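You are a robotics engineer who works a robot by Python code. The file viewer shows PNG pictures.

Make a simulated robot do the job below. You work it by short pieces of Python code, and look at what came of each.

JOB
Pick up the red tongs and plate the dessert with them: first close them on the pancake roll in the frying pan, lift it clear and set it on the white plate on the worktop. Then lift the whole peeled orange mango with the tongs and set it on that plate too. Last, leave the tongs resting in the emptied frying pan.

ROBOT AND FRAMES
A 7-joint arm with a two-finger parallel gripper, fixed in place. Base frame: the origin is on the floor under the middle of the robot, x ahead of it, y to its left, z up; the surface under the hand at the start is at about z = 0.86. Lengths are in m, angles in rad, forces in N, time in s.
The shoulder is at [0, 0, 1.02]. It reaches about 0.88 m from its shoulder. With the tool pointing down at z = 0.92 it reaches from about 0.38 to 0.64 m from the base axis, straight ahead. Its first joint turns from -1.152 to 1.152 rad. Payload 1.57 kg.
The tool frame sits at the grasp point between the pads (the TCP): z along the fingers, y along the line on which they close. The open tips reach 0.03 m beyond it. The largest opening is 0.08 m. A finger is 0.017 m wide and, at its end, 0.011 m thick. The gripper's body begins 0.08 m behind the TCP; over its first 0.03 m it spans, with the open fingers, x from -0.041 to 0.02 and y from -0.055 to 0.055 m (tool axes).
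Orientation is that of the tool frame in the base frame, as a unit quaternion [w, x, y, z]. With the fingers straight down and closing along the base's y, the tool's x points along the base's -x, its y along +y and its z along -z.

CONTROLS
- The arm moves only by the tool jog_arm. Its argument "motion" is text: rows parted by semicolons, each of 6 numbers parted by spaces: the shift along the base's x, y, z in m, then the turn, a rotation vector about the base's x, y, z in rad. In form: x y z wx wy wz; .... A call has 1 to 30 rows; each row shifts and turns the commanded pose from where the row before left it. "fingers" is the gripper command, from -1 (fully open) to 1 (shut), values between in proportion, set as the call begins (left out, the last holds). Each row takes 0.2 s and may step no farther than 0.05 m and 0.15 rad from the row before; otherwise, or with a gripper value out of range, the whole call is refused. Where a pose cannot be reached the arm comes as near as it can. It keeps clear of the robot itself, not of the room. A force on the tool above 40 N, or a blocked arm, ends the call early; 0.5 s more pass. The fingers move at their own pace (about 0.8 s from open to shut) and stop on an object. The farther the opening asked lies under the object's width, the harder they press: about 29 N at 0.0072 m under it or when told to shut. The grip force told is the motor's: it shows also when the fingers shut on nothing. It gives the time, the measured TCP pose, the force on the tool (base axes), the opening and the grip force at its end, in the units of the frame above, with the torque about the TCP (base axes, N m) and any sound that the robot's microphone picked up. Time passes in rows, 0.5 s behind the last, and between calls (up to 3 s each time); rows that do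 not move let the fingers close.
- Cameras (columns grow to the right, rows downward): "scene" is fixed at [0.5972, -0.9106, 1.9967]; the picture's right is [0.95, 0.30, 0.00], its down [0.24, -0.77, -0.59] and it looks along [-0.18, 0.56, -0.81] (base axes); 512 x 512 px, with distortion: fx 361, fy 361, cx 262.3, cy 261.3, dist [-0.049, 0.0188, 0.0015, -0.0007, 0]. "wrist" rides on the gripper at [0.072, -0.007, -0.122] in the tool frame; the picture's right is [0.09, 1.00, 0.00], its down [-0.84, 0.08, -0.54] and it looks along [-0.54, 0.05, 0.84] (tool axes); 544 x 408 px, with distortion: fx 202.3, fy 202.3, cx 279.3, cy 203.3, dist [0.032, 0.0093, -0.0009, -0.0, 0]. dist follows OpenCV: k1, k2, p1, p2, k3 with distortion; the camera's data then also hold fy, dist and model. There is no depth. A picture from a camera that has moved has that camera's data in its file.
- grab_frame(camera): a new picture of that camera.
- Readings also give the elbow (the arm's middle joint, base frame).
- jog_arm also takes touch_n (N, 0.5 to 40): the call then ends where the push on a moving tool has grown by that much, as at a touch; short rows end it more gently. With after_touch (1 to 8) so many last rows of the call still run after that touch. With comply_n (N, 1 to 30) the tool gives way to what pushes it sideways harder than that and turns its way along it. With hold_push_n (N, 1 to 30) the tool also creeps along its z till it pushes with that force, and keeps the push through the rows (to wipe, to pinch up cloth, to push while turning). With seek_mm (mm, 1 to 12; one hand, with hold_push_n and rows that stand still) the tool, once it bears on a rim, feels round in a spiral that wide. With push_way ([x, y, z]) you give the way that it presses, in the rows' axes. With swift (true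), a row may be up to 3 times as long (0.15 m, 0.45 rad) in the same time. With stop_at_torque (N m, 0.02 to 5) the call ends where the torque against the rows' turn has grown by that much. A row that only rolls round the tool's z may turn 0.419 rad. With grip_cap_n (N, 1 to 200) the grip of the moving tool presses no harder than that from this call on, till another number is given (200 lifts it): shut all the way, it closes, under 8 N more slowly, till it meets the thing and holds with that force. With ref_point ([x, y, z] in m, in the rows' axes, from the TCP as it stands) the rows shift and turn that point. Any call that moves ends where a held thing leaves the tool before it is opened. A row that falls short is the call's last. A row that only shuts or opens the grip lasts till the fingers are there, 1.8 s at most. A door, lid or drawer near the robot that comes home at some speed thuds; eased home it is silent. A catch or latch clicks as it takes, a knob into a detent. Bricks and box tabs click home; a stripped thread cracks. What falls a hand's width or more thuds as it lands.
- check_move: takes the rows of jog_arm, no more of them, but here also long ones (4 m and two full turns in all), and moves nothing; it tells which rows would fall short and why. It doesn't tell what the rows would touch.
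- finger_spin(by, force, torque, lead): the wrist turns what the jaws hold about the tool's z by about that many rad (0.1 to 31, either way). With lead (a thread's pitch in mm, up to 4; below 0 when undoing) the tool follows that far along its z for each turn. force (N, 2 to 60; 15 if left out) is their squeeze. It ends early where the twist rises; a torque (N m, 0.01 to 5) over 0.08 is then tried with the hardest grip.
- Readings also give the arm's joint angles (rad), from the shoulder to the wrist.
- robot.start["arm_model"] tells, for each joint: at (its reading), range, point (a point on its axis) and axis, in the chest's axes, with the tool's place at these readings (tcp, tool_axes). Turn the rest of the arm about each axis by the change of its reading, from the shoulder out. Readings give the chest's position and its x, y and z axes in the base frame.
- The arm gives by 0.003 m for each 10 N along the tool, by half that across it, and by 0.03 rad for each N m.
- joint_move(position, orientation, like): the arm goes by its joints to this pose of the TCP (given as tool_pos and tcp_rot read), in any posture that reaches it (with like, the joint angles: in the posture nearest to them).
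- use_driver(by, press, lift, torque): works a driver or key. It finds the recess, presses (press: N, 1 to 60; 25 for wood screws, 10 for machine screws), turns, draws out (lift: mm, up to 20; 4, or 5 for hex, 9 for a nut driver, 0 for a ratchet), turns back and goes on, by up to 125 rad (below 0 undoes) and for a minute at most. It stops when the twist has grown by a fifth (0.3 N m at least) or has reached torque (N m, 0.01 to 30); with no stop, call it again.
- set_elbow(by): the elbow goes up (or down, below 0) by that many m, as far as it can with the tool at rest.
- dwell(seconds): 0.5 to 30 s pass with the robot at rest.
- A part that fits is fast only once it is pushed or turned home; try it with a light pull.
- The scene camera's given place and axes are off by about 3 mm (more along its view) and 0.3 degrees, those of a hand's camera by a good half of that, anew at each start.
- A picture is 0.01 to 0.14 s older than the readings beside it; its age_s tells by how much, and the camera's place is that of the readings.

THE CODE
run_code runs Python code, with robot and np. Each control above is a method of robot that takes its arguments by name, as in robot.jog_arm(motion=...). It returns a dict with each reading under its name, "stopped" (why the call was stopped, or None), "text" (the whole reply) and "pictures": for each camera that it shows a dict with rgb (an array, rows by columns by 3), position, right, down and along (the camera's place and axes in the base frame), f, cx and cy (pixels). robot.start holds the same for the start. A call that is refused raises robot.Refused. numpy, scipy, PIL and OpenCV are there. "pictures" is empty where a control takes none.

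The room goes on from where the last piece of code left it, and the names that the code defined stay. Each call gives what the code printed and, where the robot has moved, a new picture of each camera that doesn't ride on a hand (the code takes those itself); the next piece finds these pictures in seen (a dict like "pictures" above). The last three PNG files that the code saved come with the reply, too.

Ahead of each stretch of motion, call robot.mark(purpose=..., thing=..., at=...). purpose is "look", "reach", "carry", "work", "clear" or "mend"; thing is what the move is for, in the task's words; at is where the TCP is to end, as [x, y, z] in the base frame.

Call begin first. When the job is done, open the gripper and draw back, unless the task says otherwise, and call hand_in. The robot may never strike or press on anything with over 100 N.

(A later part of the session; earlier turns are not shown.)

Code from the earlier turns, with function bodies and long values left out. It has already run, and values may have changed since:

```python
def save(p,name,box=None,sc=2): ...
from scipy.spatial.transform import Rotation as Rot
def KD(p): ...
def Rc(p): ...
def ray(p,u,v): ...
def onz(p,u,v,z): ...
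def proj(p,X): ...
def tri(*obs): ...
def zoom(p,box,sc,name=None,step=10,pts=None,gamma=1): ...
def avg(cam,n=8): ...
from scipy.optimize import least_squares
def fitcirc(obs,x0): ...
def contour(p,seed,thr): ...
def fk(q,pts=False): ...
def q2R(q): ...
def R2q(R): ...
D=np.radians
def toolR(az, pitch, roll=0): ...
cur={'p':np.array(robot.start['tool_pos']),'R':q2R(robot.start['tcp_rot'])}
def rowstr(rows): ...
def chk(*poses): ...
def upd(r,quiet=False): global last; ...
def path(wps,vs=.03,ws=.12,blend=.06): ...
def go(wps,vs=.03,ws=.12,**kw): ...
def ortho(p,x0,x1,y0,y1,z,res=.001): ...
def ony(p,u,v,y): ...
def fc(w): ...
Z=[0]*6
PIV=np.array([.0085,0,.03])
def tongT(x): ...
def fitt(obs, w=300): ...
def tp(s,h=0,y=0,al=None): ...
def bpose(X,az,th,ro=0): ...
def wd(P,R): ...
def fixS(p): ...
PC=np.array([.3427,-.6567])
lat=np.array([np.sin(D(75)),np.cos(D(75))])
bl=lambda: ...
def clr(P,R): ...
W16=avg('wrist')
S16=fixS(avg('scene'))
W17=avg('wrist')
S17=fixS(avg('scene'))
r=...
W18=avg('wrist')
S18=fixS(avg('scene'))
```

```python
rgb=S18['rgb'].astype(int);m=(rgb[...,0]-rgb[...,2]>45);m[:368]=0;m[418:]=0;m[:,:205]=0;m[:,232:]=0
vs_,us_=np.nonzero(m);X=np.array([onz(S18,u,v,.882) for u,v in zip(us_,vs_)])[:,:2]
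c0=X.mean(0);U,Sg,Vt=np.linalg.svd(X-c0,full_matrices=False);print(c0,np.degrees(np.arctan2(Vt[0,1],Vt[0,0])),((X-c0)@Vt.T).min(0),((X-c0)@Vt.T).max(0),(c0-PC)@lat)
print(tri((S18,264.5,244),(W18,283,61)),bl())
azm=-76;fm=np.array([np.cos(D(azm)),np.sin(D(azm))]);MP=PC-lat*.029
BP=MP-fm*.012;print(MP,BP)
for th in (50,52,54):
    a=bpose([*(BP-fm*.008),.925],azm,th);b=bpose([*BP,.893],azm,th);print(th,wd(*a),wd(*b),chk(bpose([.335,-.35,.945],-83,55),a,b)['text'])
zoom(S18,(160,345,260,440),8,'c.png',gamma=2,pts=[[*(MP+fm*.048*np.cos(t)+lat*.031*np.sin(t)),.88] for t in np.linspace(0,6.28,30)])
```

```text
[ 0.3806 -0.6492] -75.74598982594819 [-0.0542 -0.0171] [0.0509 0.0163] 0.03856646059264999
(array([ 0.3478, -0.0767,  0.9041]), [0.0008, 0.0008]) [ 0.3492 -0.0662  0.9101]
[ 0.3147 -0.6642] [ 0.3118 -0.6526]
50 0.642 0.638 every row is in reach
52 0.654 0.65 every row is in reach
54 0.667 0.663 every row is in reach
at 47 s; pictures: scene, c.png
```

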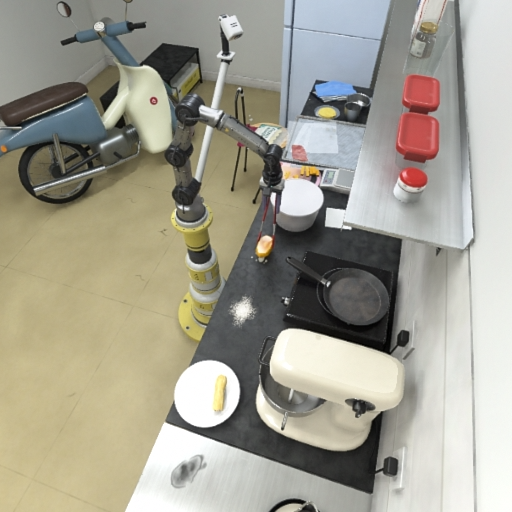

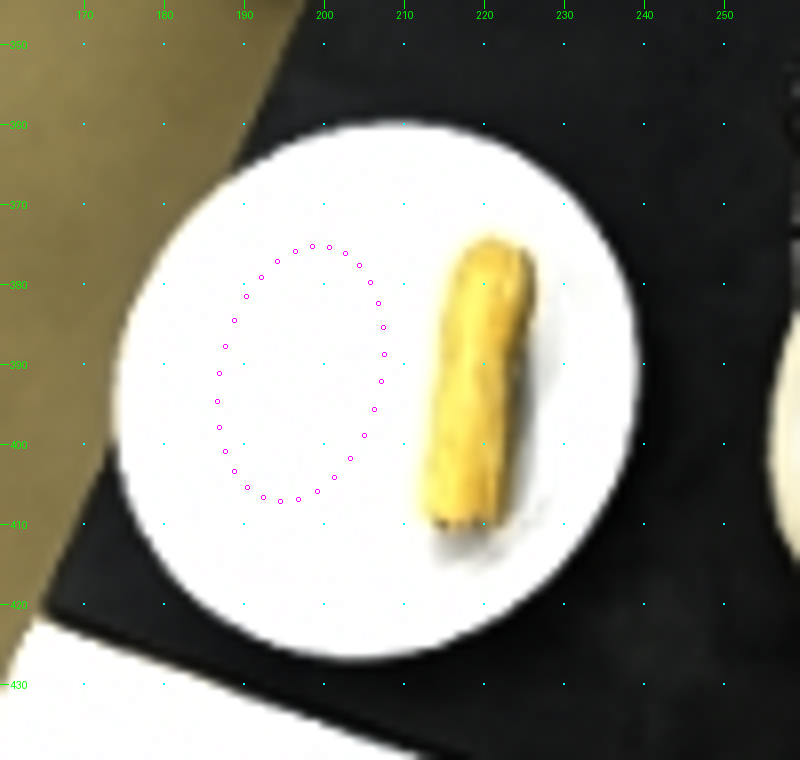

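```python
MP=PC-lat*.025;BP=MP-fm*.011
a=bpose([.346,-.13,.937],-90,57);b=bpose([.33,-.42,.945],-82,54);c=bpose([*(BP-fm*.006),.927],azm-1,51)
robot.mark(purpose='carry',thing='whole peeled orange mango',at=bpose([*BP,.895],azm-1,51)[0].tolist())
go([a,b,c],vs=.022)
print(bl())
W19=avg('wrist');zoom(W19,(170,0,370,170),6,'a.png',gamma=1.3)
S19=fixS(avg('scene'));zoom(S19,(160,320,260,440),8,'c.png',gamma=1.5)
```

```text
time: 53.7
tool_pos: [0.2895, -0.5628, 1.0474]
tcp_rot: [0.041, 0.78, -0.622, 0.054]
ft_force: [-0.2, 0.1, -2.5]
ft_torque: [0.13, 0.01, 0.03]
gripper_width: 0.0395
finger_force: 15.9
joint angles: [1.084, 0.981, -0.084, 0.595, -0.031, 1.518, -2.88]
elbow: [0.1502, -0.28, 1.2122]
joints allow a turn about the tool's z of: [5.76, 0.0]
chest position: [-0.0004, -0.0004, 1.0197]
chest axes: [[1.0, 0.0, 0.0], [0.0, 1.0, 0.0], [0.0, 0.0, 1.0]]
rows 29 err [-0.0003 -0.0001 -0.0007] [-0.0005 -0.0034 -0.0022]
[ 0.3143 -0.6469  0.9265]
at 54 s; pictures: scene, a.png, c.png
```

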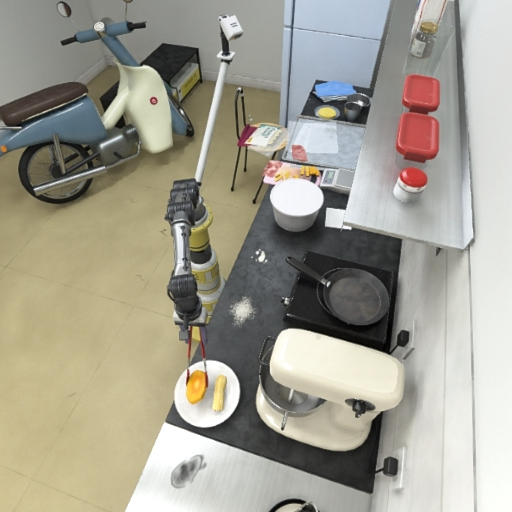

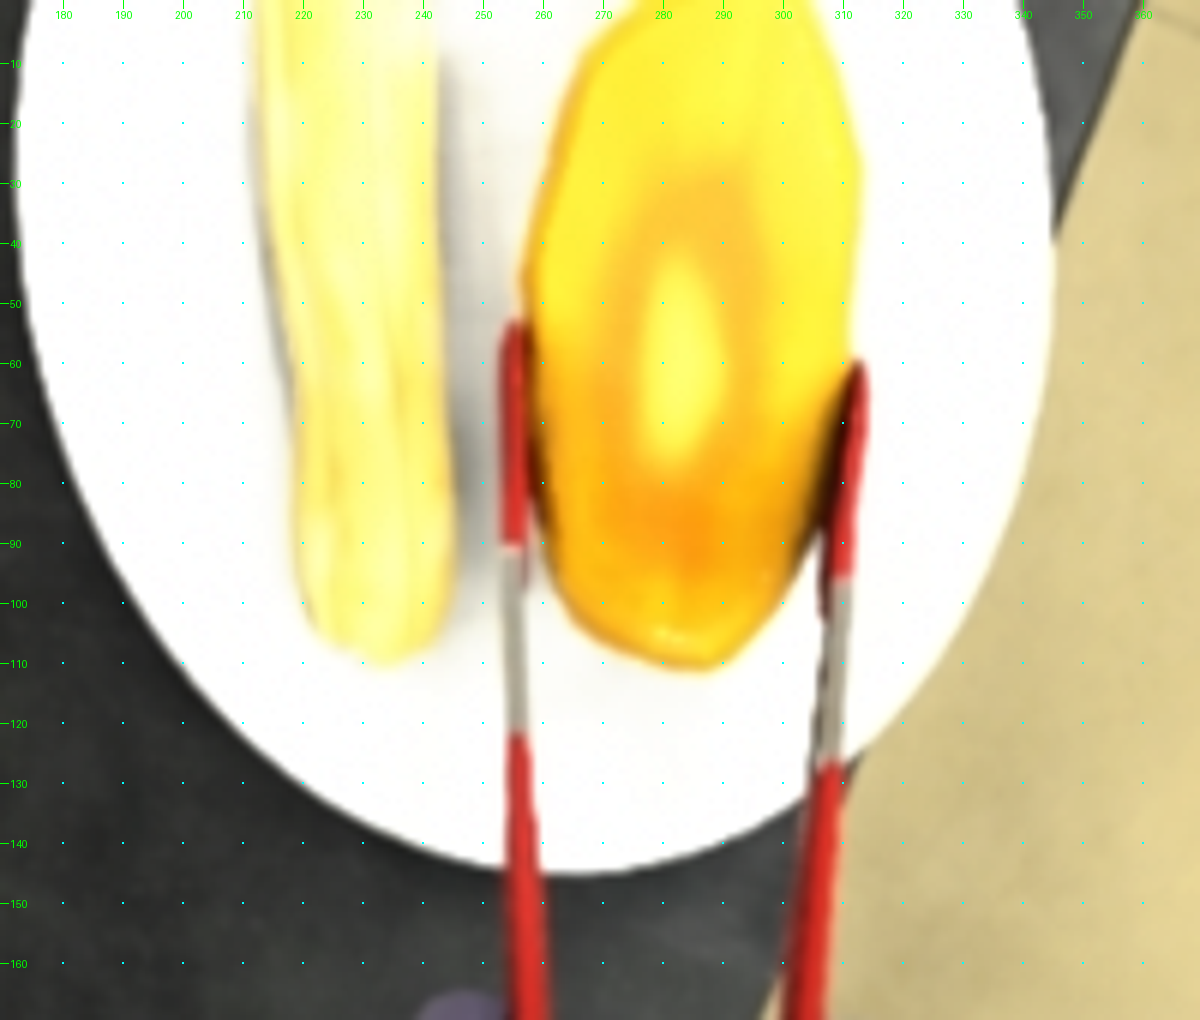

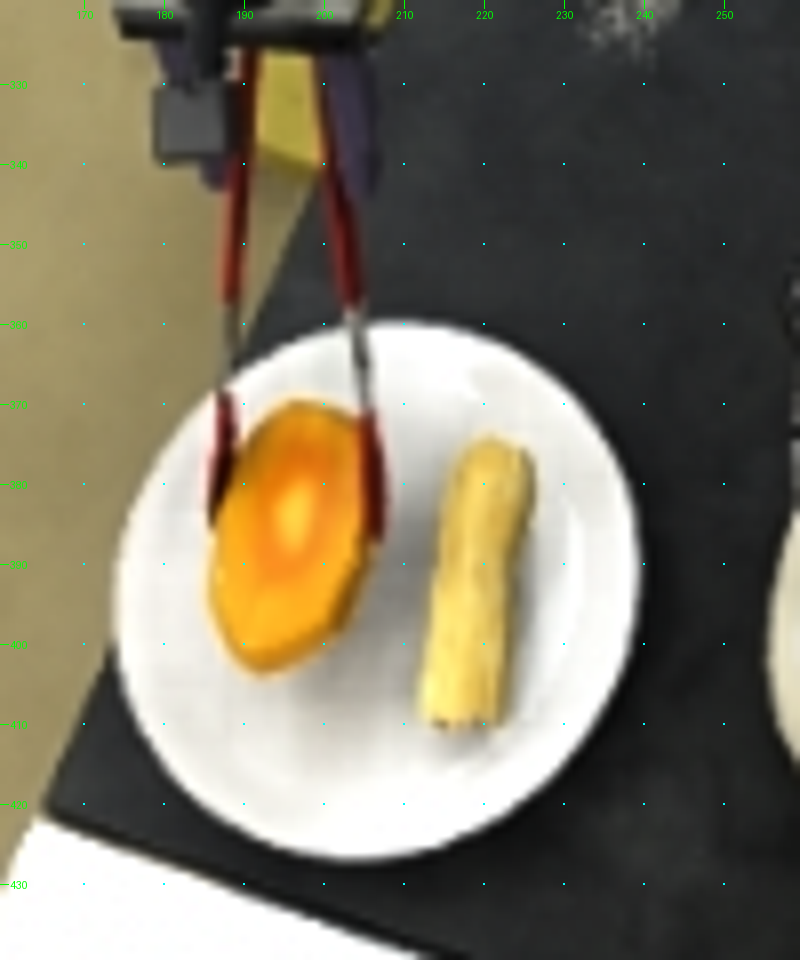

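```python
g=bpose([*BP,.8945],azm-1,51)
robot.mark(purpose='carry',thing='whole peeled orange mango',at=g[0].tolist())
go([g],vs=.0045,touch_n=3);print(bl())
W20=avg('wrist');zoom(W20,(170,0,370,170),6,'a.png',gamma=1.3)
S20=fixS(avg('scene'));zoom(S20,(160,320,260,440),8,'c.png',gamma=1.5)
```

```text
time: 56.3
tool_pos: [0.291, -0.5687, 1.0184]
tcp_rot: [0.042, 0.78, -0.622, 0.054]
ft_force: [-0.3, 0.0, 0.0]
ft_torque: [0.0, 0.01, 0.0]
gripper_width: 0.0395
finger_force: 15.3
joint angles: [1.087, 0.979, -0.045, 0.644, -0.033, 1.429, -2.88]
elbow: [0.1467, -0.2834, 1.2107]
joints allow a turn about the tool's z of: [5.76, 0.0]
chest position: [-0.0004, -0.0004, 1.0197]
chest axes: [[1.0, 0.0, 0.0], [0.0, 1.0, 0.0], [0.0, 0.0, 1.0]]
stopped in row 10: the force on the tool changed by as much as was asked; the commanded pose now lies on the row's line, as far along as the tool got
rows 10 err [-0.0003 -0.0001  0.0028] [-0.0021 -0.0022 -0.0023]
[ 0.3157 -0.653   0.8976]
at 56 s; pictures: scene, a.png, c.png
```

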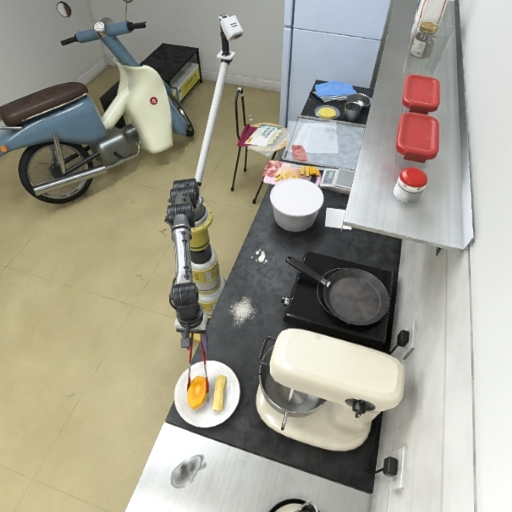

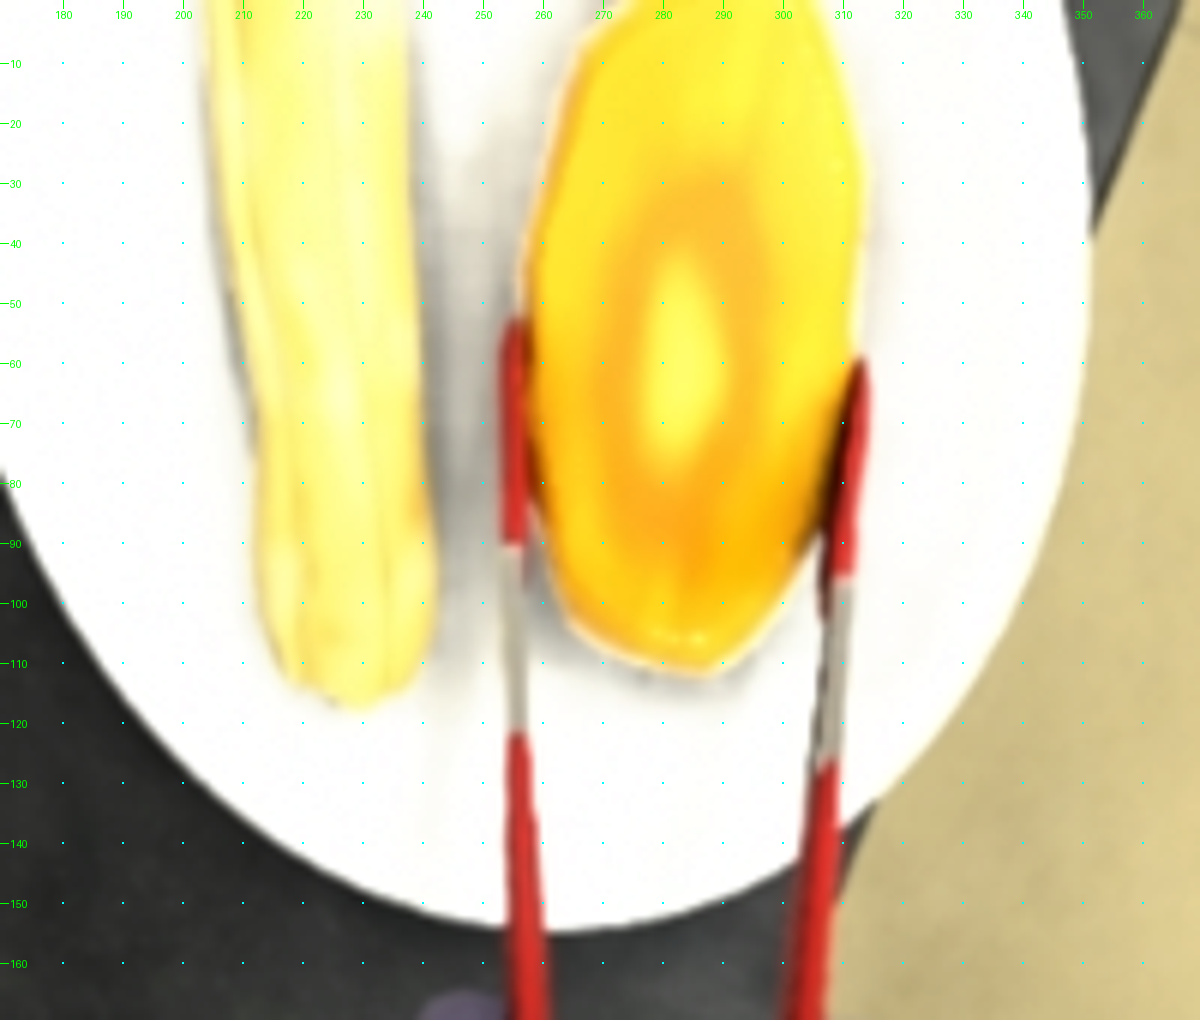

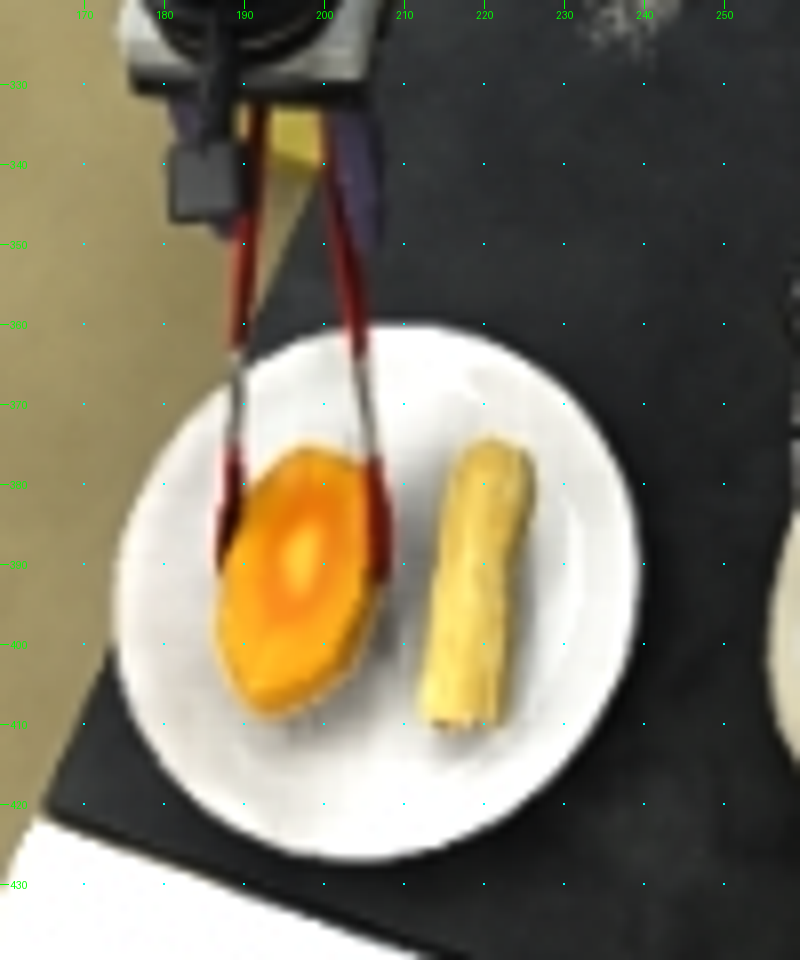

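```python
robot.mark(purpose='clear',thing='whole peeled orange mango',at=cur['p'].tolist())
r=robot.jog_arm(motion=rowstr([Z]*3),fingers=fc(.0427));upd(r)
W21=avg('wrist');zoom(W21,(170,0,370,190),6,'a.png',gamma=1.3)
S21=fixS(avg('scene'));zoom(S21,(160,320,260,440),8,'c.png',gamma=1.5)
```

```text
time: 57.6
tool_pos: [0.2904, -0.5691, 1.0177]
tcp_rot: [0.045, 0.78, -0.622, 0.053]
ft_force: [0.6, -0.7, 0.1]
mean force: [-0.12, -0.07, -0.21]
ft_torque: [-0.01, 0.03, -0.01]
gripper_width: 0.0418
finger_force: 0.1
joint angles: [1.086, 0.977, -0.044, 0.646, -0.038, 1.428, -2.878]
elbow: [0.1466, -0.2864, 1.2094]
joints allow a turn about the tool's z of: [5.76, 0.0]
chest position: [-0.0004, -0.0004, 1.0197]
chest axes: [[1.0, 0.0, 0.0], [0.0, 1.0, 0.0], [0.0, 0.0, 1.0]]
at 58 s; pictures: scene, a.png, c.png
```

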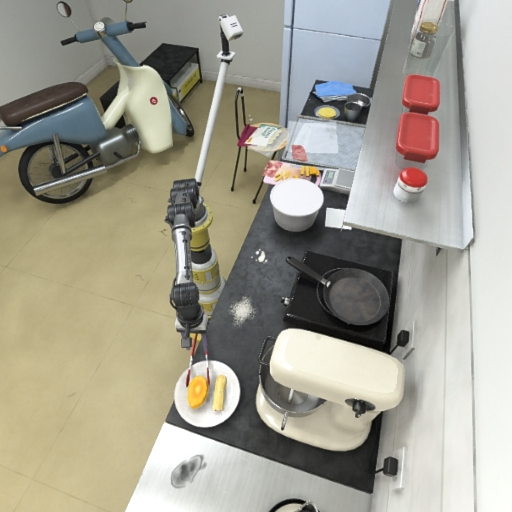

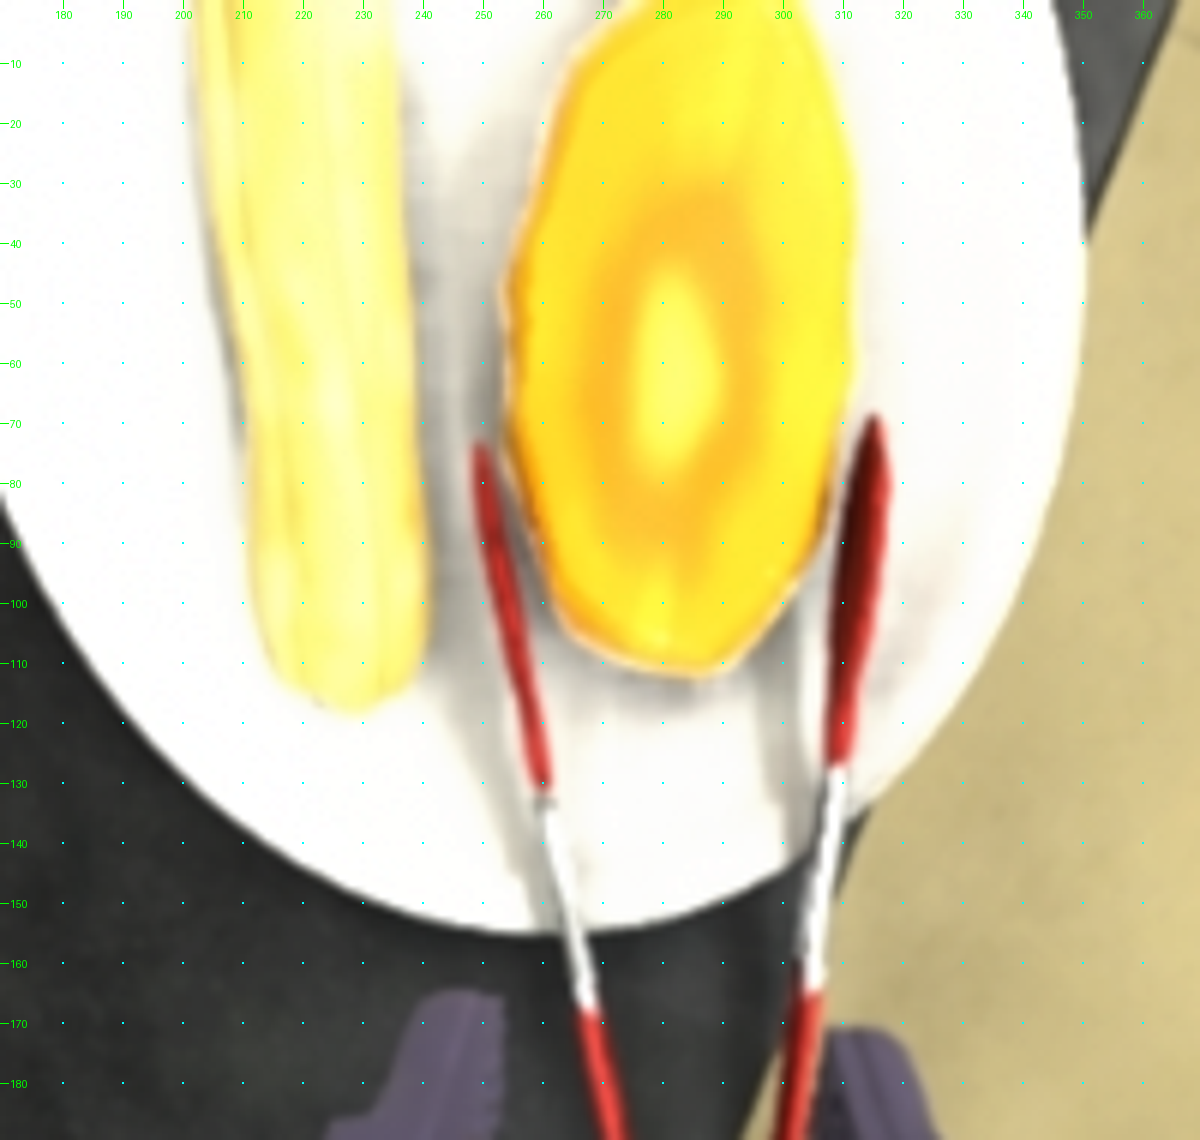

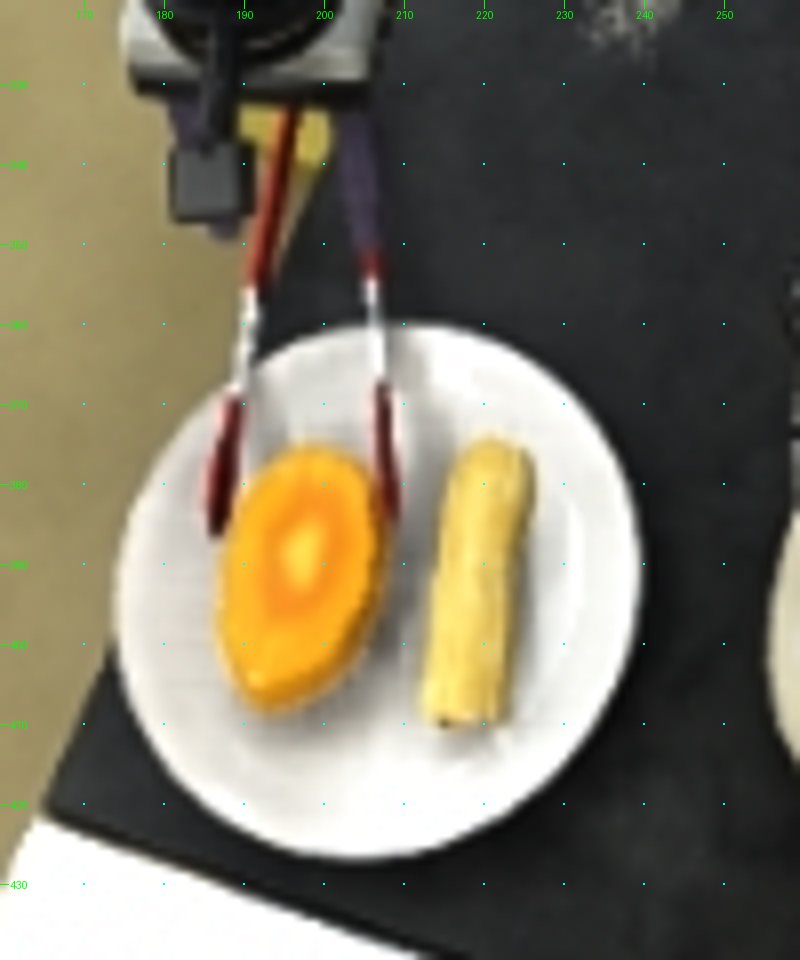

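```python
W22=avg('wrist');S22=fixS(avg('scene'))
save(W22,'w.png',None,2);zoom(W22,(220,55,350,290),5,'a.png',gamma=1)
zoom(S22,(165,280,265,420),8,'c.png',gamma=.8)
for n,a,c in [('se L',(188.4,369.3),(309,127)),('se R',(207.2,367.3),(260.2,131.3)),('ss L',(191.7,355.3),(305,164.7)),('ss R',(205.8,354.3),(267.6,167.7)),('tipL',(186.3,386.5),(315.3,68.3)),('tipR',(208.4,385),(249.4,73))]:
    X,e=tri((S22,*a),(W22,*c));print(n,X,e)
```

```text
se L [ 0.2682 -0.616   0.9   ] [0.0004, 0.0004]
se R [ 0.321  -0.5937  0.9018] [0.0006, 0.0006]
ss L [ 0.2583 -0.5728  0.9008] [0.0015, 0.0015]
ss R [ 0.3004 -0.5552  0.8997] [0.0003, 0.0003]
tipL [ 0.2845 -0.6681  0.906 ] [0.0006, 0.0006]
tipR [ 0.346  -0.6438  0.9053] [0.0004, 0.0004]
at 58 s; pictures: w.png, a.png, c.png
```

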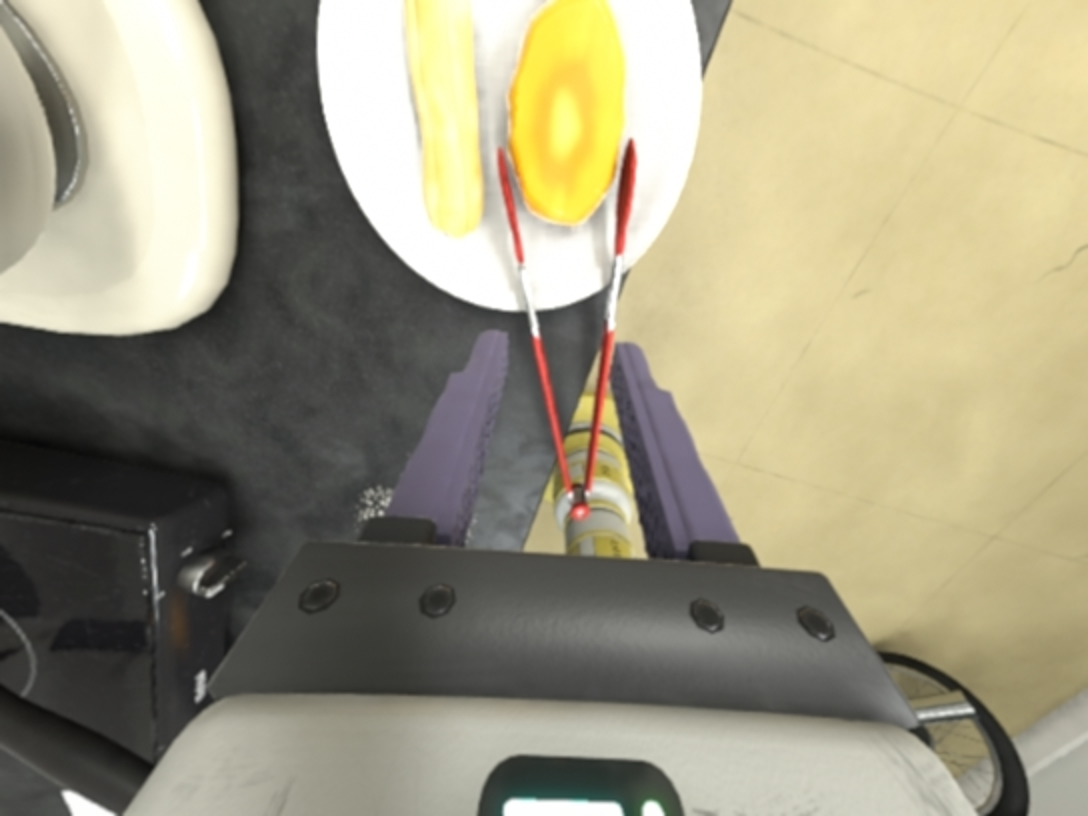

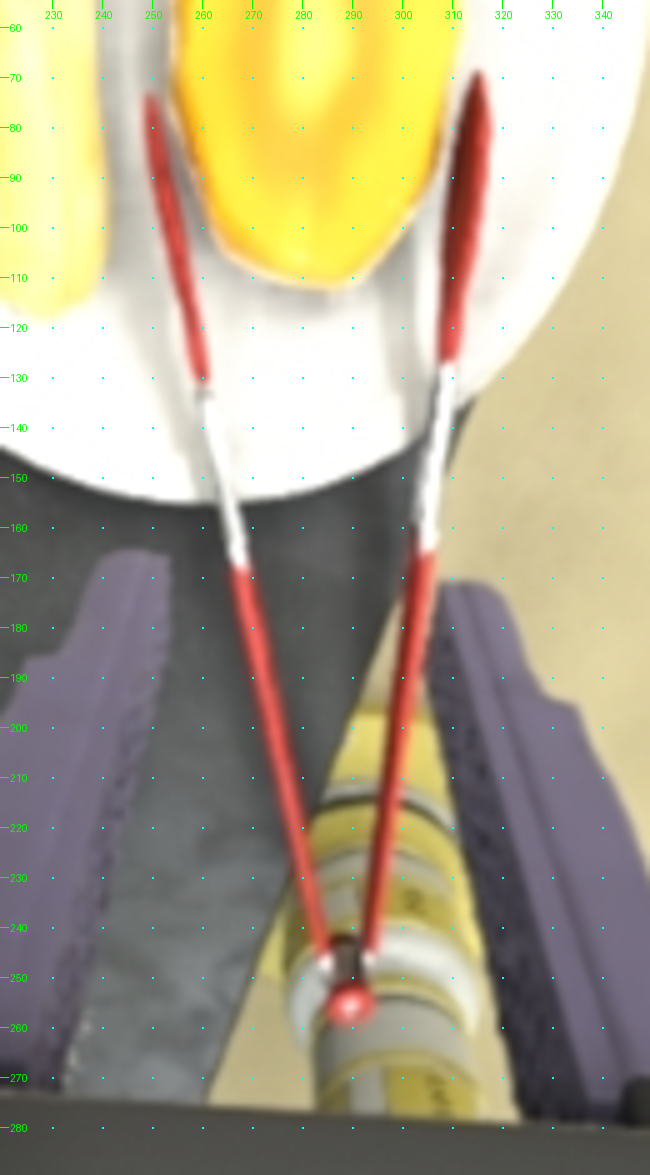

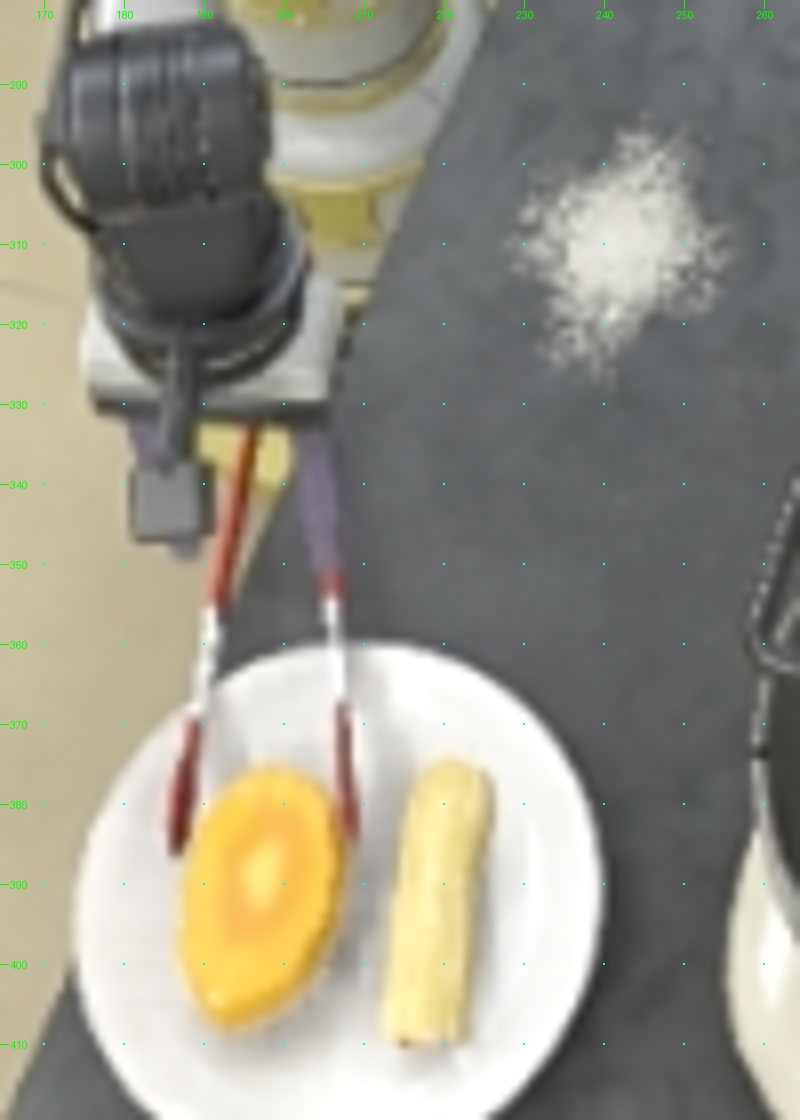

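```python
W23=avg('wrist')
print([np.abs(a['rgb'][60:270,240:325].astype(int)-W23['rgb'][60:270,240:325]).max() for a in (W21,W22)])
# rigid model of the open tongs from their first rest: (s, lateral, height over centre line)
mod={'tipL':(.258,.0333,.010),'tipR':(.258,-.0333,.010),'seL':(.2045,.0287,.0065),'seR':(.2045,-.0287,.0065),'ssL':(.162,.0238,.0065),'ssR':(.162,-.0238,.0065),'rsL':(.021,.0077,.0065),'rsR':(.021,-.0077,.0065),'hinge':(0,0,.016)}
def tframe(x):
    R=Rot.from_euler('ZYX',x[3:6]).as_matrix()   # x along, y left, z up
    return lambda m:x[:3]+(np.atleast_2d(m)*[1,-1,1]-[.126,0,0])@R.T
def fitw(obs,x0):
    def res(x):
        T=tframe(x);return np.concatenate([(proj(p,T(mod[n]))[0]-uv)*w for p,n,uv,w in obs])
    r=least_squares(res,x0);print(r.x[:3],np.degrees(r.x[3:]),np.abs(r.fun).max().round(2));return r.x
o22=[(W22,n,uv,1) for n,uv in [('seL',(309,127)),('seR',(260.2,131.3)),('ssL',(305,164.7)),('ssR',(267.6,167.7)),('tipL',(315.3,68.3)),('tipR',(249.4,73)),('rsL',(293.6,244.6)),('rsR',(284.4,245)),('hinge',(289.6,255))]]+[(S22,n,uv,1) for n,uv in [('seL',(188.4,369.3)),('seR',(207.2,367.3)),('ssL',(191.7,355.3)),('ssR',(205.8,354.3)),('tipL',(186.3,385.5)),('tipR',(208.4,384))]]
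xt=fitw(o22,[.267,-.532,.894,D(-69),0,0]);print(tframe(xt)(mod['hinge']))
def gpose(x,al,deep=.006,up=0):
    R=toolR(np.degrees(x[3]),al);return x[:3]+[0,0,-deep+up]-R@PIV,R
for al in (55,60,65):
    pre=gpose(xt,al,up=.04);g=gpose(xt,al)
    rows,_=path([pre,g],vs=.015,ws=.06);print(al,g[0],len(rows),robot.check_move(motion=rowstr(rows))['text'])
```

```text
[np.int64(4), np.int64(8)]
[ 0.2676 -0.5339  0.8855] [-68.6212  -9.324    4.5807] 2.35
[[ 0.2202 -0.4162  0.8808]]
55 [ 0.2588 -0.5114  0.8992] 13 every row is in reach
60 [ 0.2595 -0.5131  0.9013] 12 every row is in reach
65 [ 0.2602 -0.515   0.9031] 12 every row is in reach
at 58 s; pictures: scene
```

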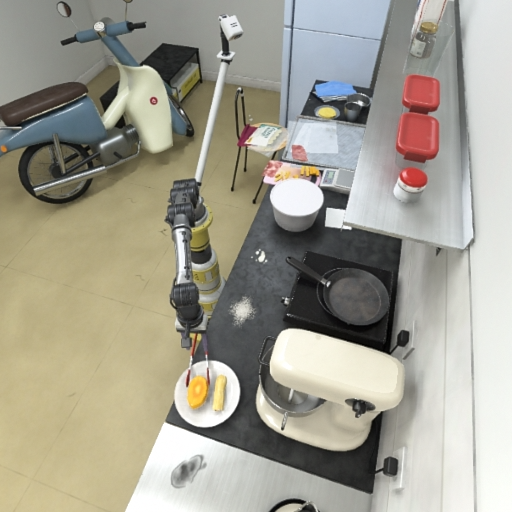

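```python
pre=gpose(xt,58,up=.04);g=gpose(xt,58)
robot.mark(purpose='mend',thing='red tongs',at=g[0].tolist())
go([pre],vs=.015,ws=.06,fingers=fc(.066))
W24=avg('wrist');S24=fixS(avg('scene'))
zoom(W24,(215,0,345,290),4,'a.png');zoom(S24,(165,280,265,420),8,'c.png',gamma=.8)
```

```text
time: 60.1
tool_pos: [0.259, -0.5117, 0.9407]
tcp_rot: [0.154, 0.796, -0.539, 0.227]
ft_force: [0.7, -0.3, 0.0]
ft_torque: [0.02, -0.04, -0.05]
gripper_width: 0.0656
finger_force: 0.0
joint angles: [1.08, 0.389, 0.405, 1.503, -0.204, 0.298, -2.854]
elbow: [0.1057, -0.1971, 1.2985]
joints allow a turn about the tool's z of: [5.934, -0.175]
chest position: [-0.0004, -0.0004, 1.0197]
chest axes: [[1.0, 0.0, 0.0], [0.0, 1.0, 0.0], [0.0, 0.0, 1.0]]
rows 10 err [-0.0002  0.0007  0.0002] [0.0022 0.0014 0.0071]
at 60 s; pictures: scene, a.png, c.png
```

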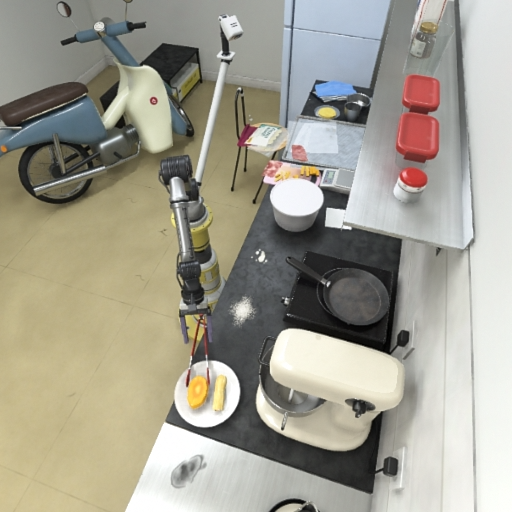

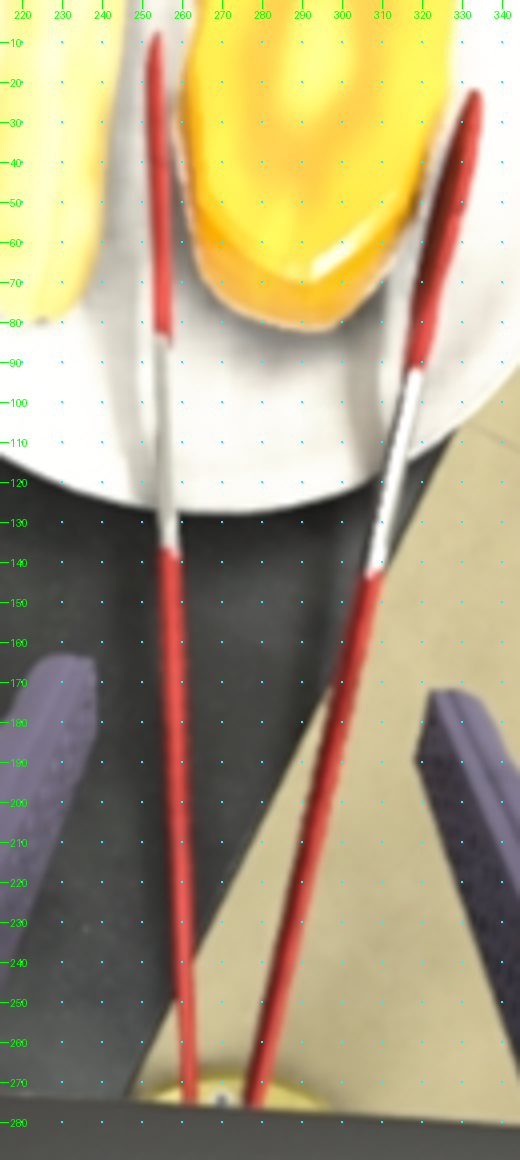

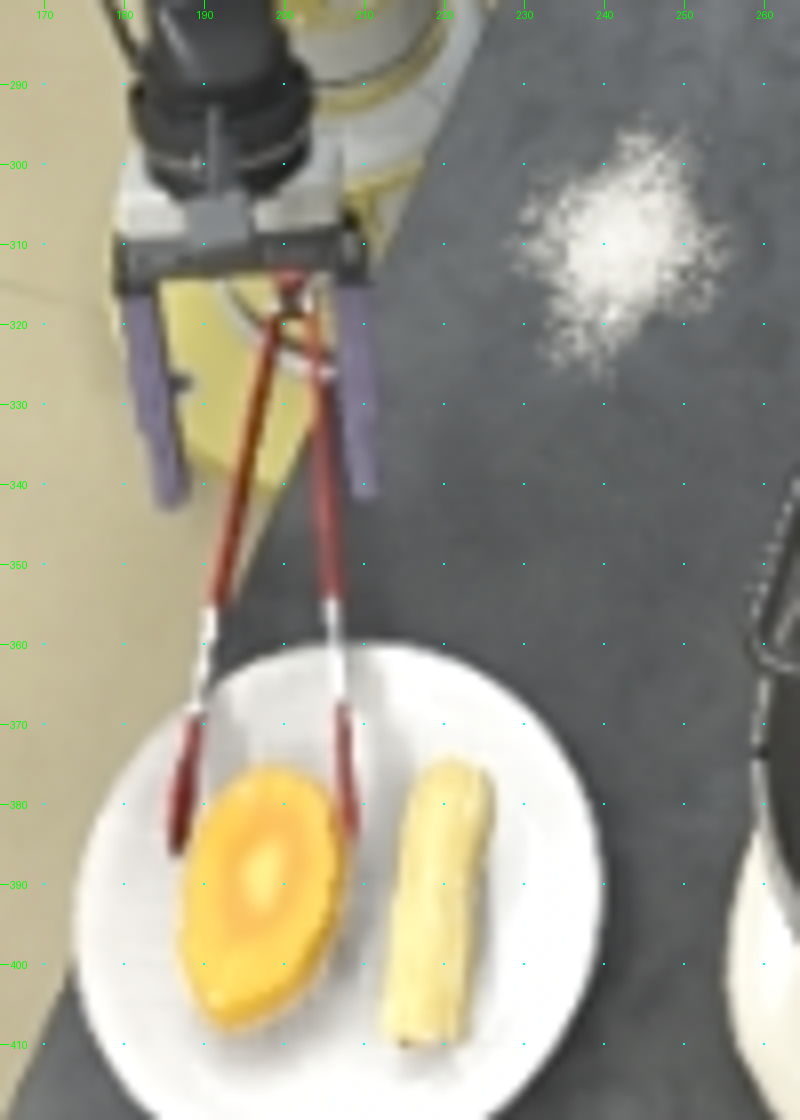

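```python
o24=[(W24,n,uv,1) for n,uv in [('seL',(318.3,91.3)),('seR',(254.8,82.7)),('ssL',(308.3,142.5)),('ssR',(256.3,136.2)),('tipL',(333.2,21.7)),('tipR',(253.3,7.2))]]+[(S24,'rsL',(199,319.3),1),(S24,'rsR',(203.3,318.7),1)]
xt=fitw(o22+o24,xt)
print(tframe(xt)([[.126,.02,0],[.126,-.02,0]]))
g=gpose(xt,58,deep=.005);print(g[0])
robot.mark(purpose='mend',thing='red tongs',at=g[0].tolist())
if abs(xt[0]-.2676)<.004 and abs(xt[2]-.8855)<.005:
    go([g],vs=.008,touch_n=3)
W25=avg('wrist');S25=fixS(avg('scene'))
zoom(W25,(215,0,345,290),4,'a.png');zoom(S25,(165,280,265,420),8,'c.png',gamma=.8)
```

```text
[ 0.2667 -0.5327  0.8804] [-68.6659  -7.7476   2.7886] 3.58
[[ 0.2481 -0.5401  0.8794]
 [ 0.2852 -0.5253  0.8814]]
[ 0.2583 -0.5111  0.8963]
at 60 s; pictures: a.png, c.png
```

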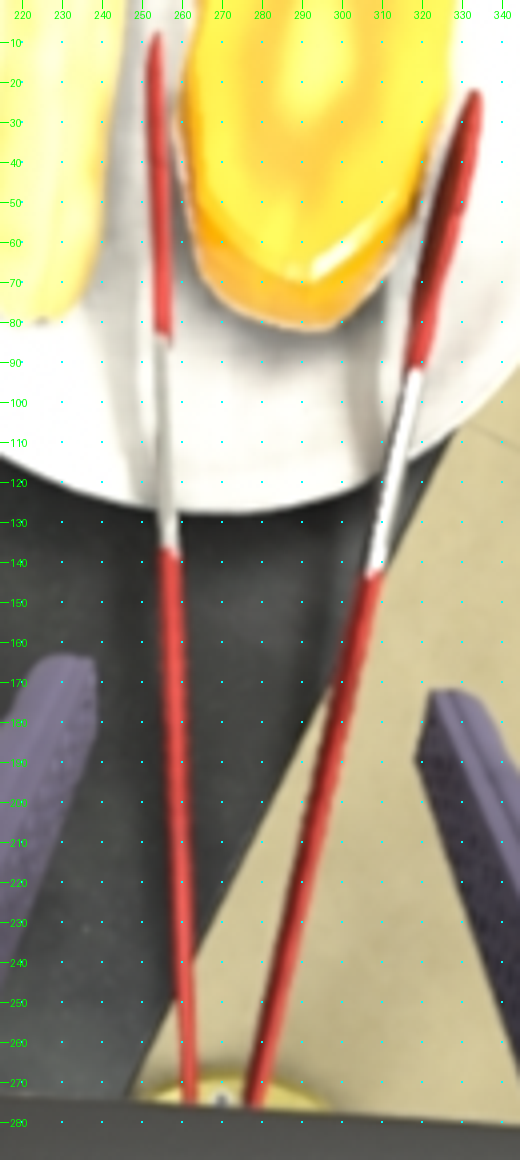

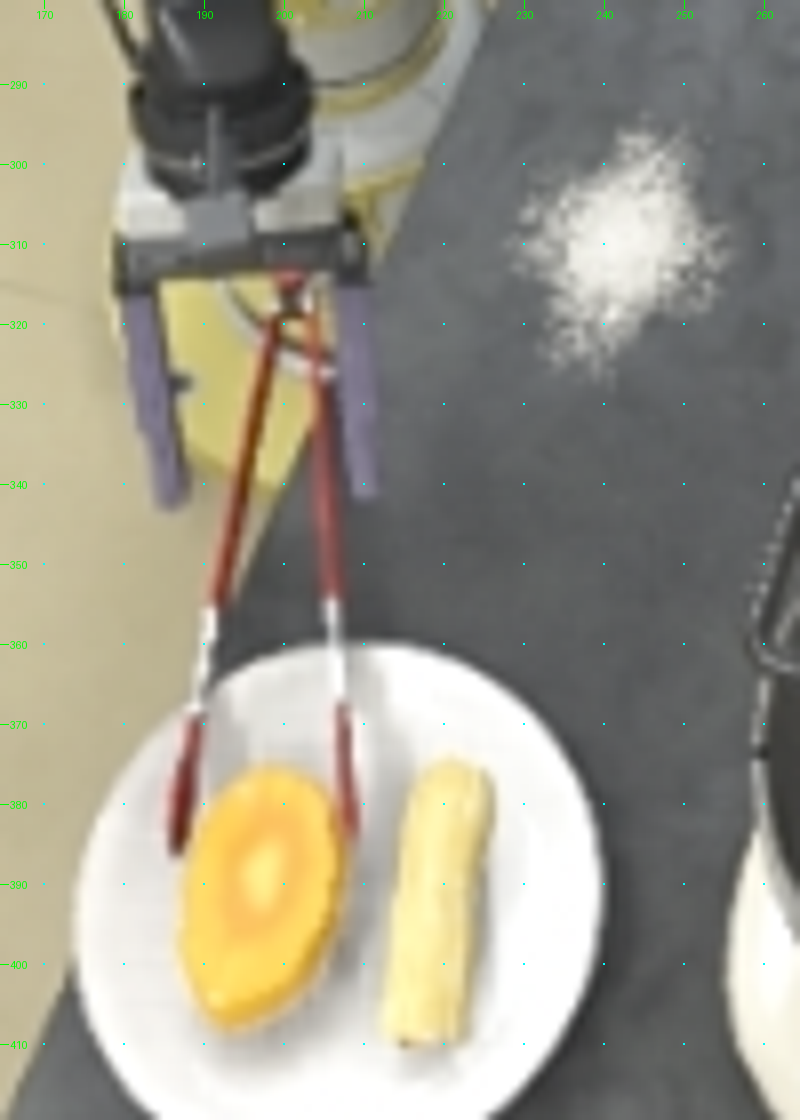

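```python
go([g],vs=.007,touch_n=3)
W25=avg('wrist');S25=fixS(avg('scene'))
zoom(W25,(215,0,355,290),4,'a.png');zoom(S25,(165,280,265,420),8,'c.png',gamma=.8)
```

```text
time: 62.5
tool_pos: [0.2598, -0.5123, 0.8955]
tcp_rot: [0.155, 0.794, -0.542, 0.225]
ft_force: [1.3, -1.1, 0.3]
ft_torque: [0.03, -0.04, 0.0]
gripper_width: 0.0656
finger_force: 0.1
joint angles: [1.075, 0.431, 0.483, 1.484, -0.335, 0.204, -2.709]
elbow: [0.1123, -0.2102, 1.2782]
joints allow a turn about the tool's z of: [5.934, -0.349]
chest position: [-0.0004, -0.0004, 1.0197]
chest axes: [[1.0, 0.0, 0.0], [0.0, 1.0, 0.0], [0.0, 0.0, 1.0]]
rows 9 err [ 0.0015 -0.0012 -0.0008] [ 0.0036  0.0038 -0.0001]
at 63 s; pictures: scene, a.png, c.png
```

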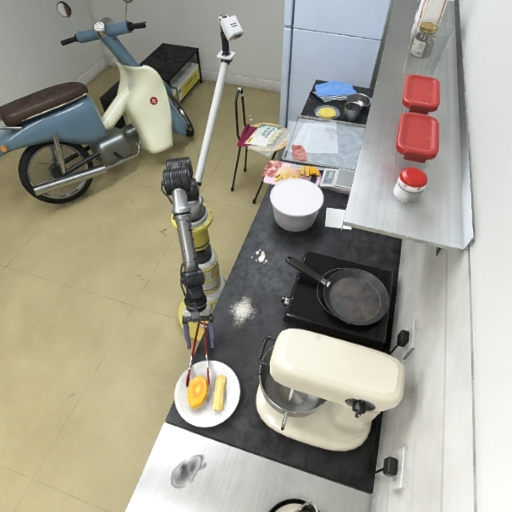

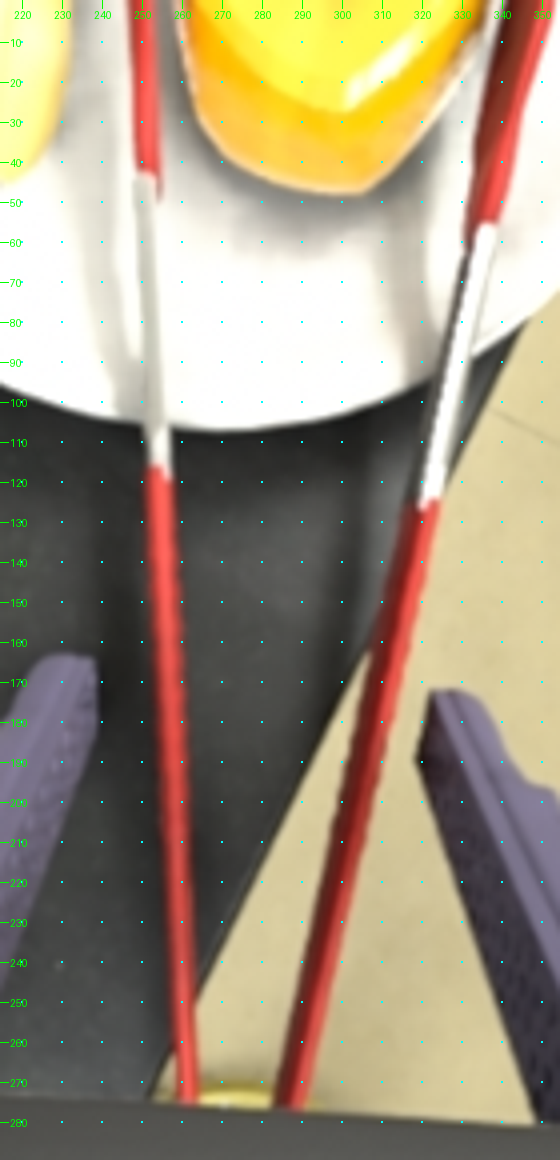

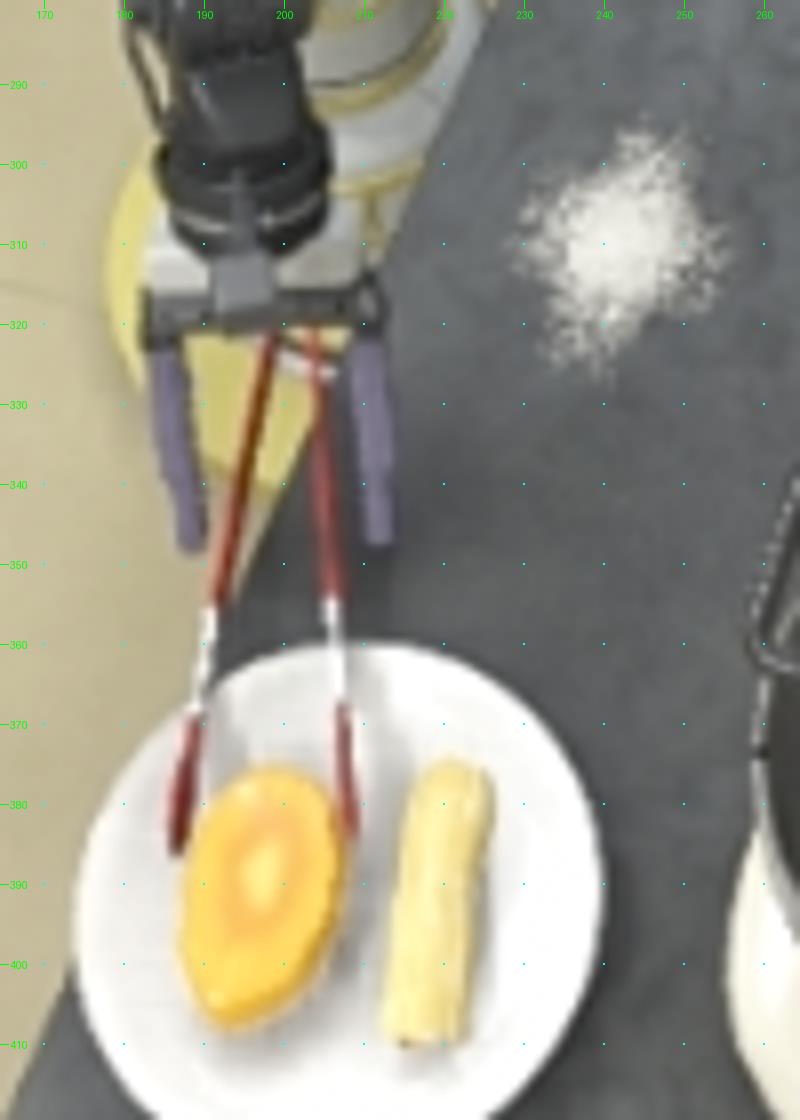

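```python
robot.mark(purpose='mend',thing='red tongs',at=cur['p'].tolist())
r=robot.jog_arm(motion=rowstr([Z]*3),fingers=fc(.0402));upd(r)
W26=avg('wrist');S26=fixS(avg('scene'))
zoom(W26,(215,0,355,290),4,'a.png');zoom(S26,(165,280,265,420),8,'c.png',gamma=.8)
```

```text
time: 64.3
tool_pos: [0.2598, -0.5121, 0.8958]
tcp_rot: [0.155, 0.794, -0.543, 0.226]
ft_force: [0.2, -0.2, 0.0]
mean force: [-0.57, -0.14, 0.12]
ft_torque: [0.02, 0.0, -0.04]
gripper_width: 0.0417
finger_force: 7.6
joint angles: [1.073, 0.429, 0.487, 1.484, -0.347, 0.204, -2.695]
elbow: [0.1123, -0.2102, 1.2782]
joints allow a turn about the tool's z of: [5.934, -0.349]
chest position: [-0.0004, -0.0004, 1.0197]
chest axes: [[1.0, 0.0, 0.0], [0.0, 1.0, 0.0], [0.0, 0.0, 1.0]]
at 64 s; pictures: scene, a.png, c.png
```

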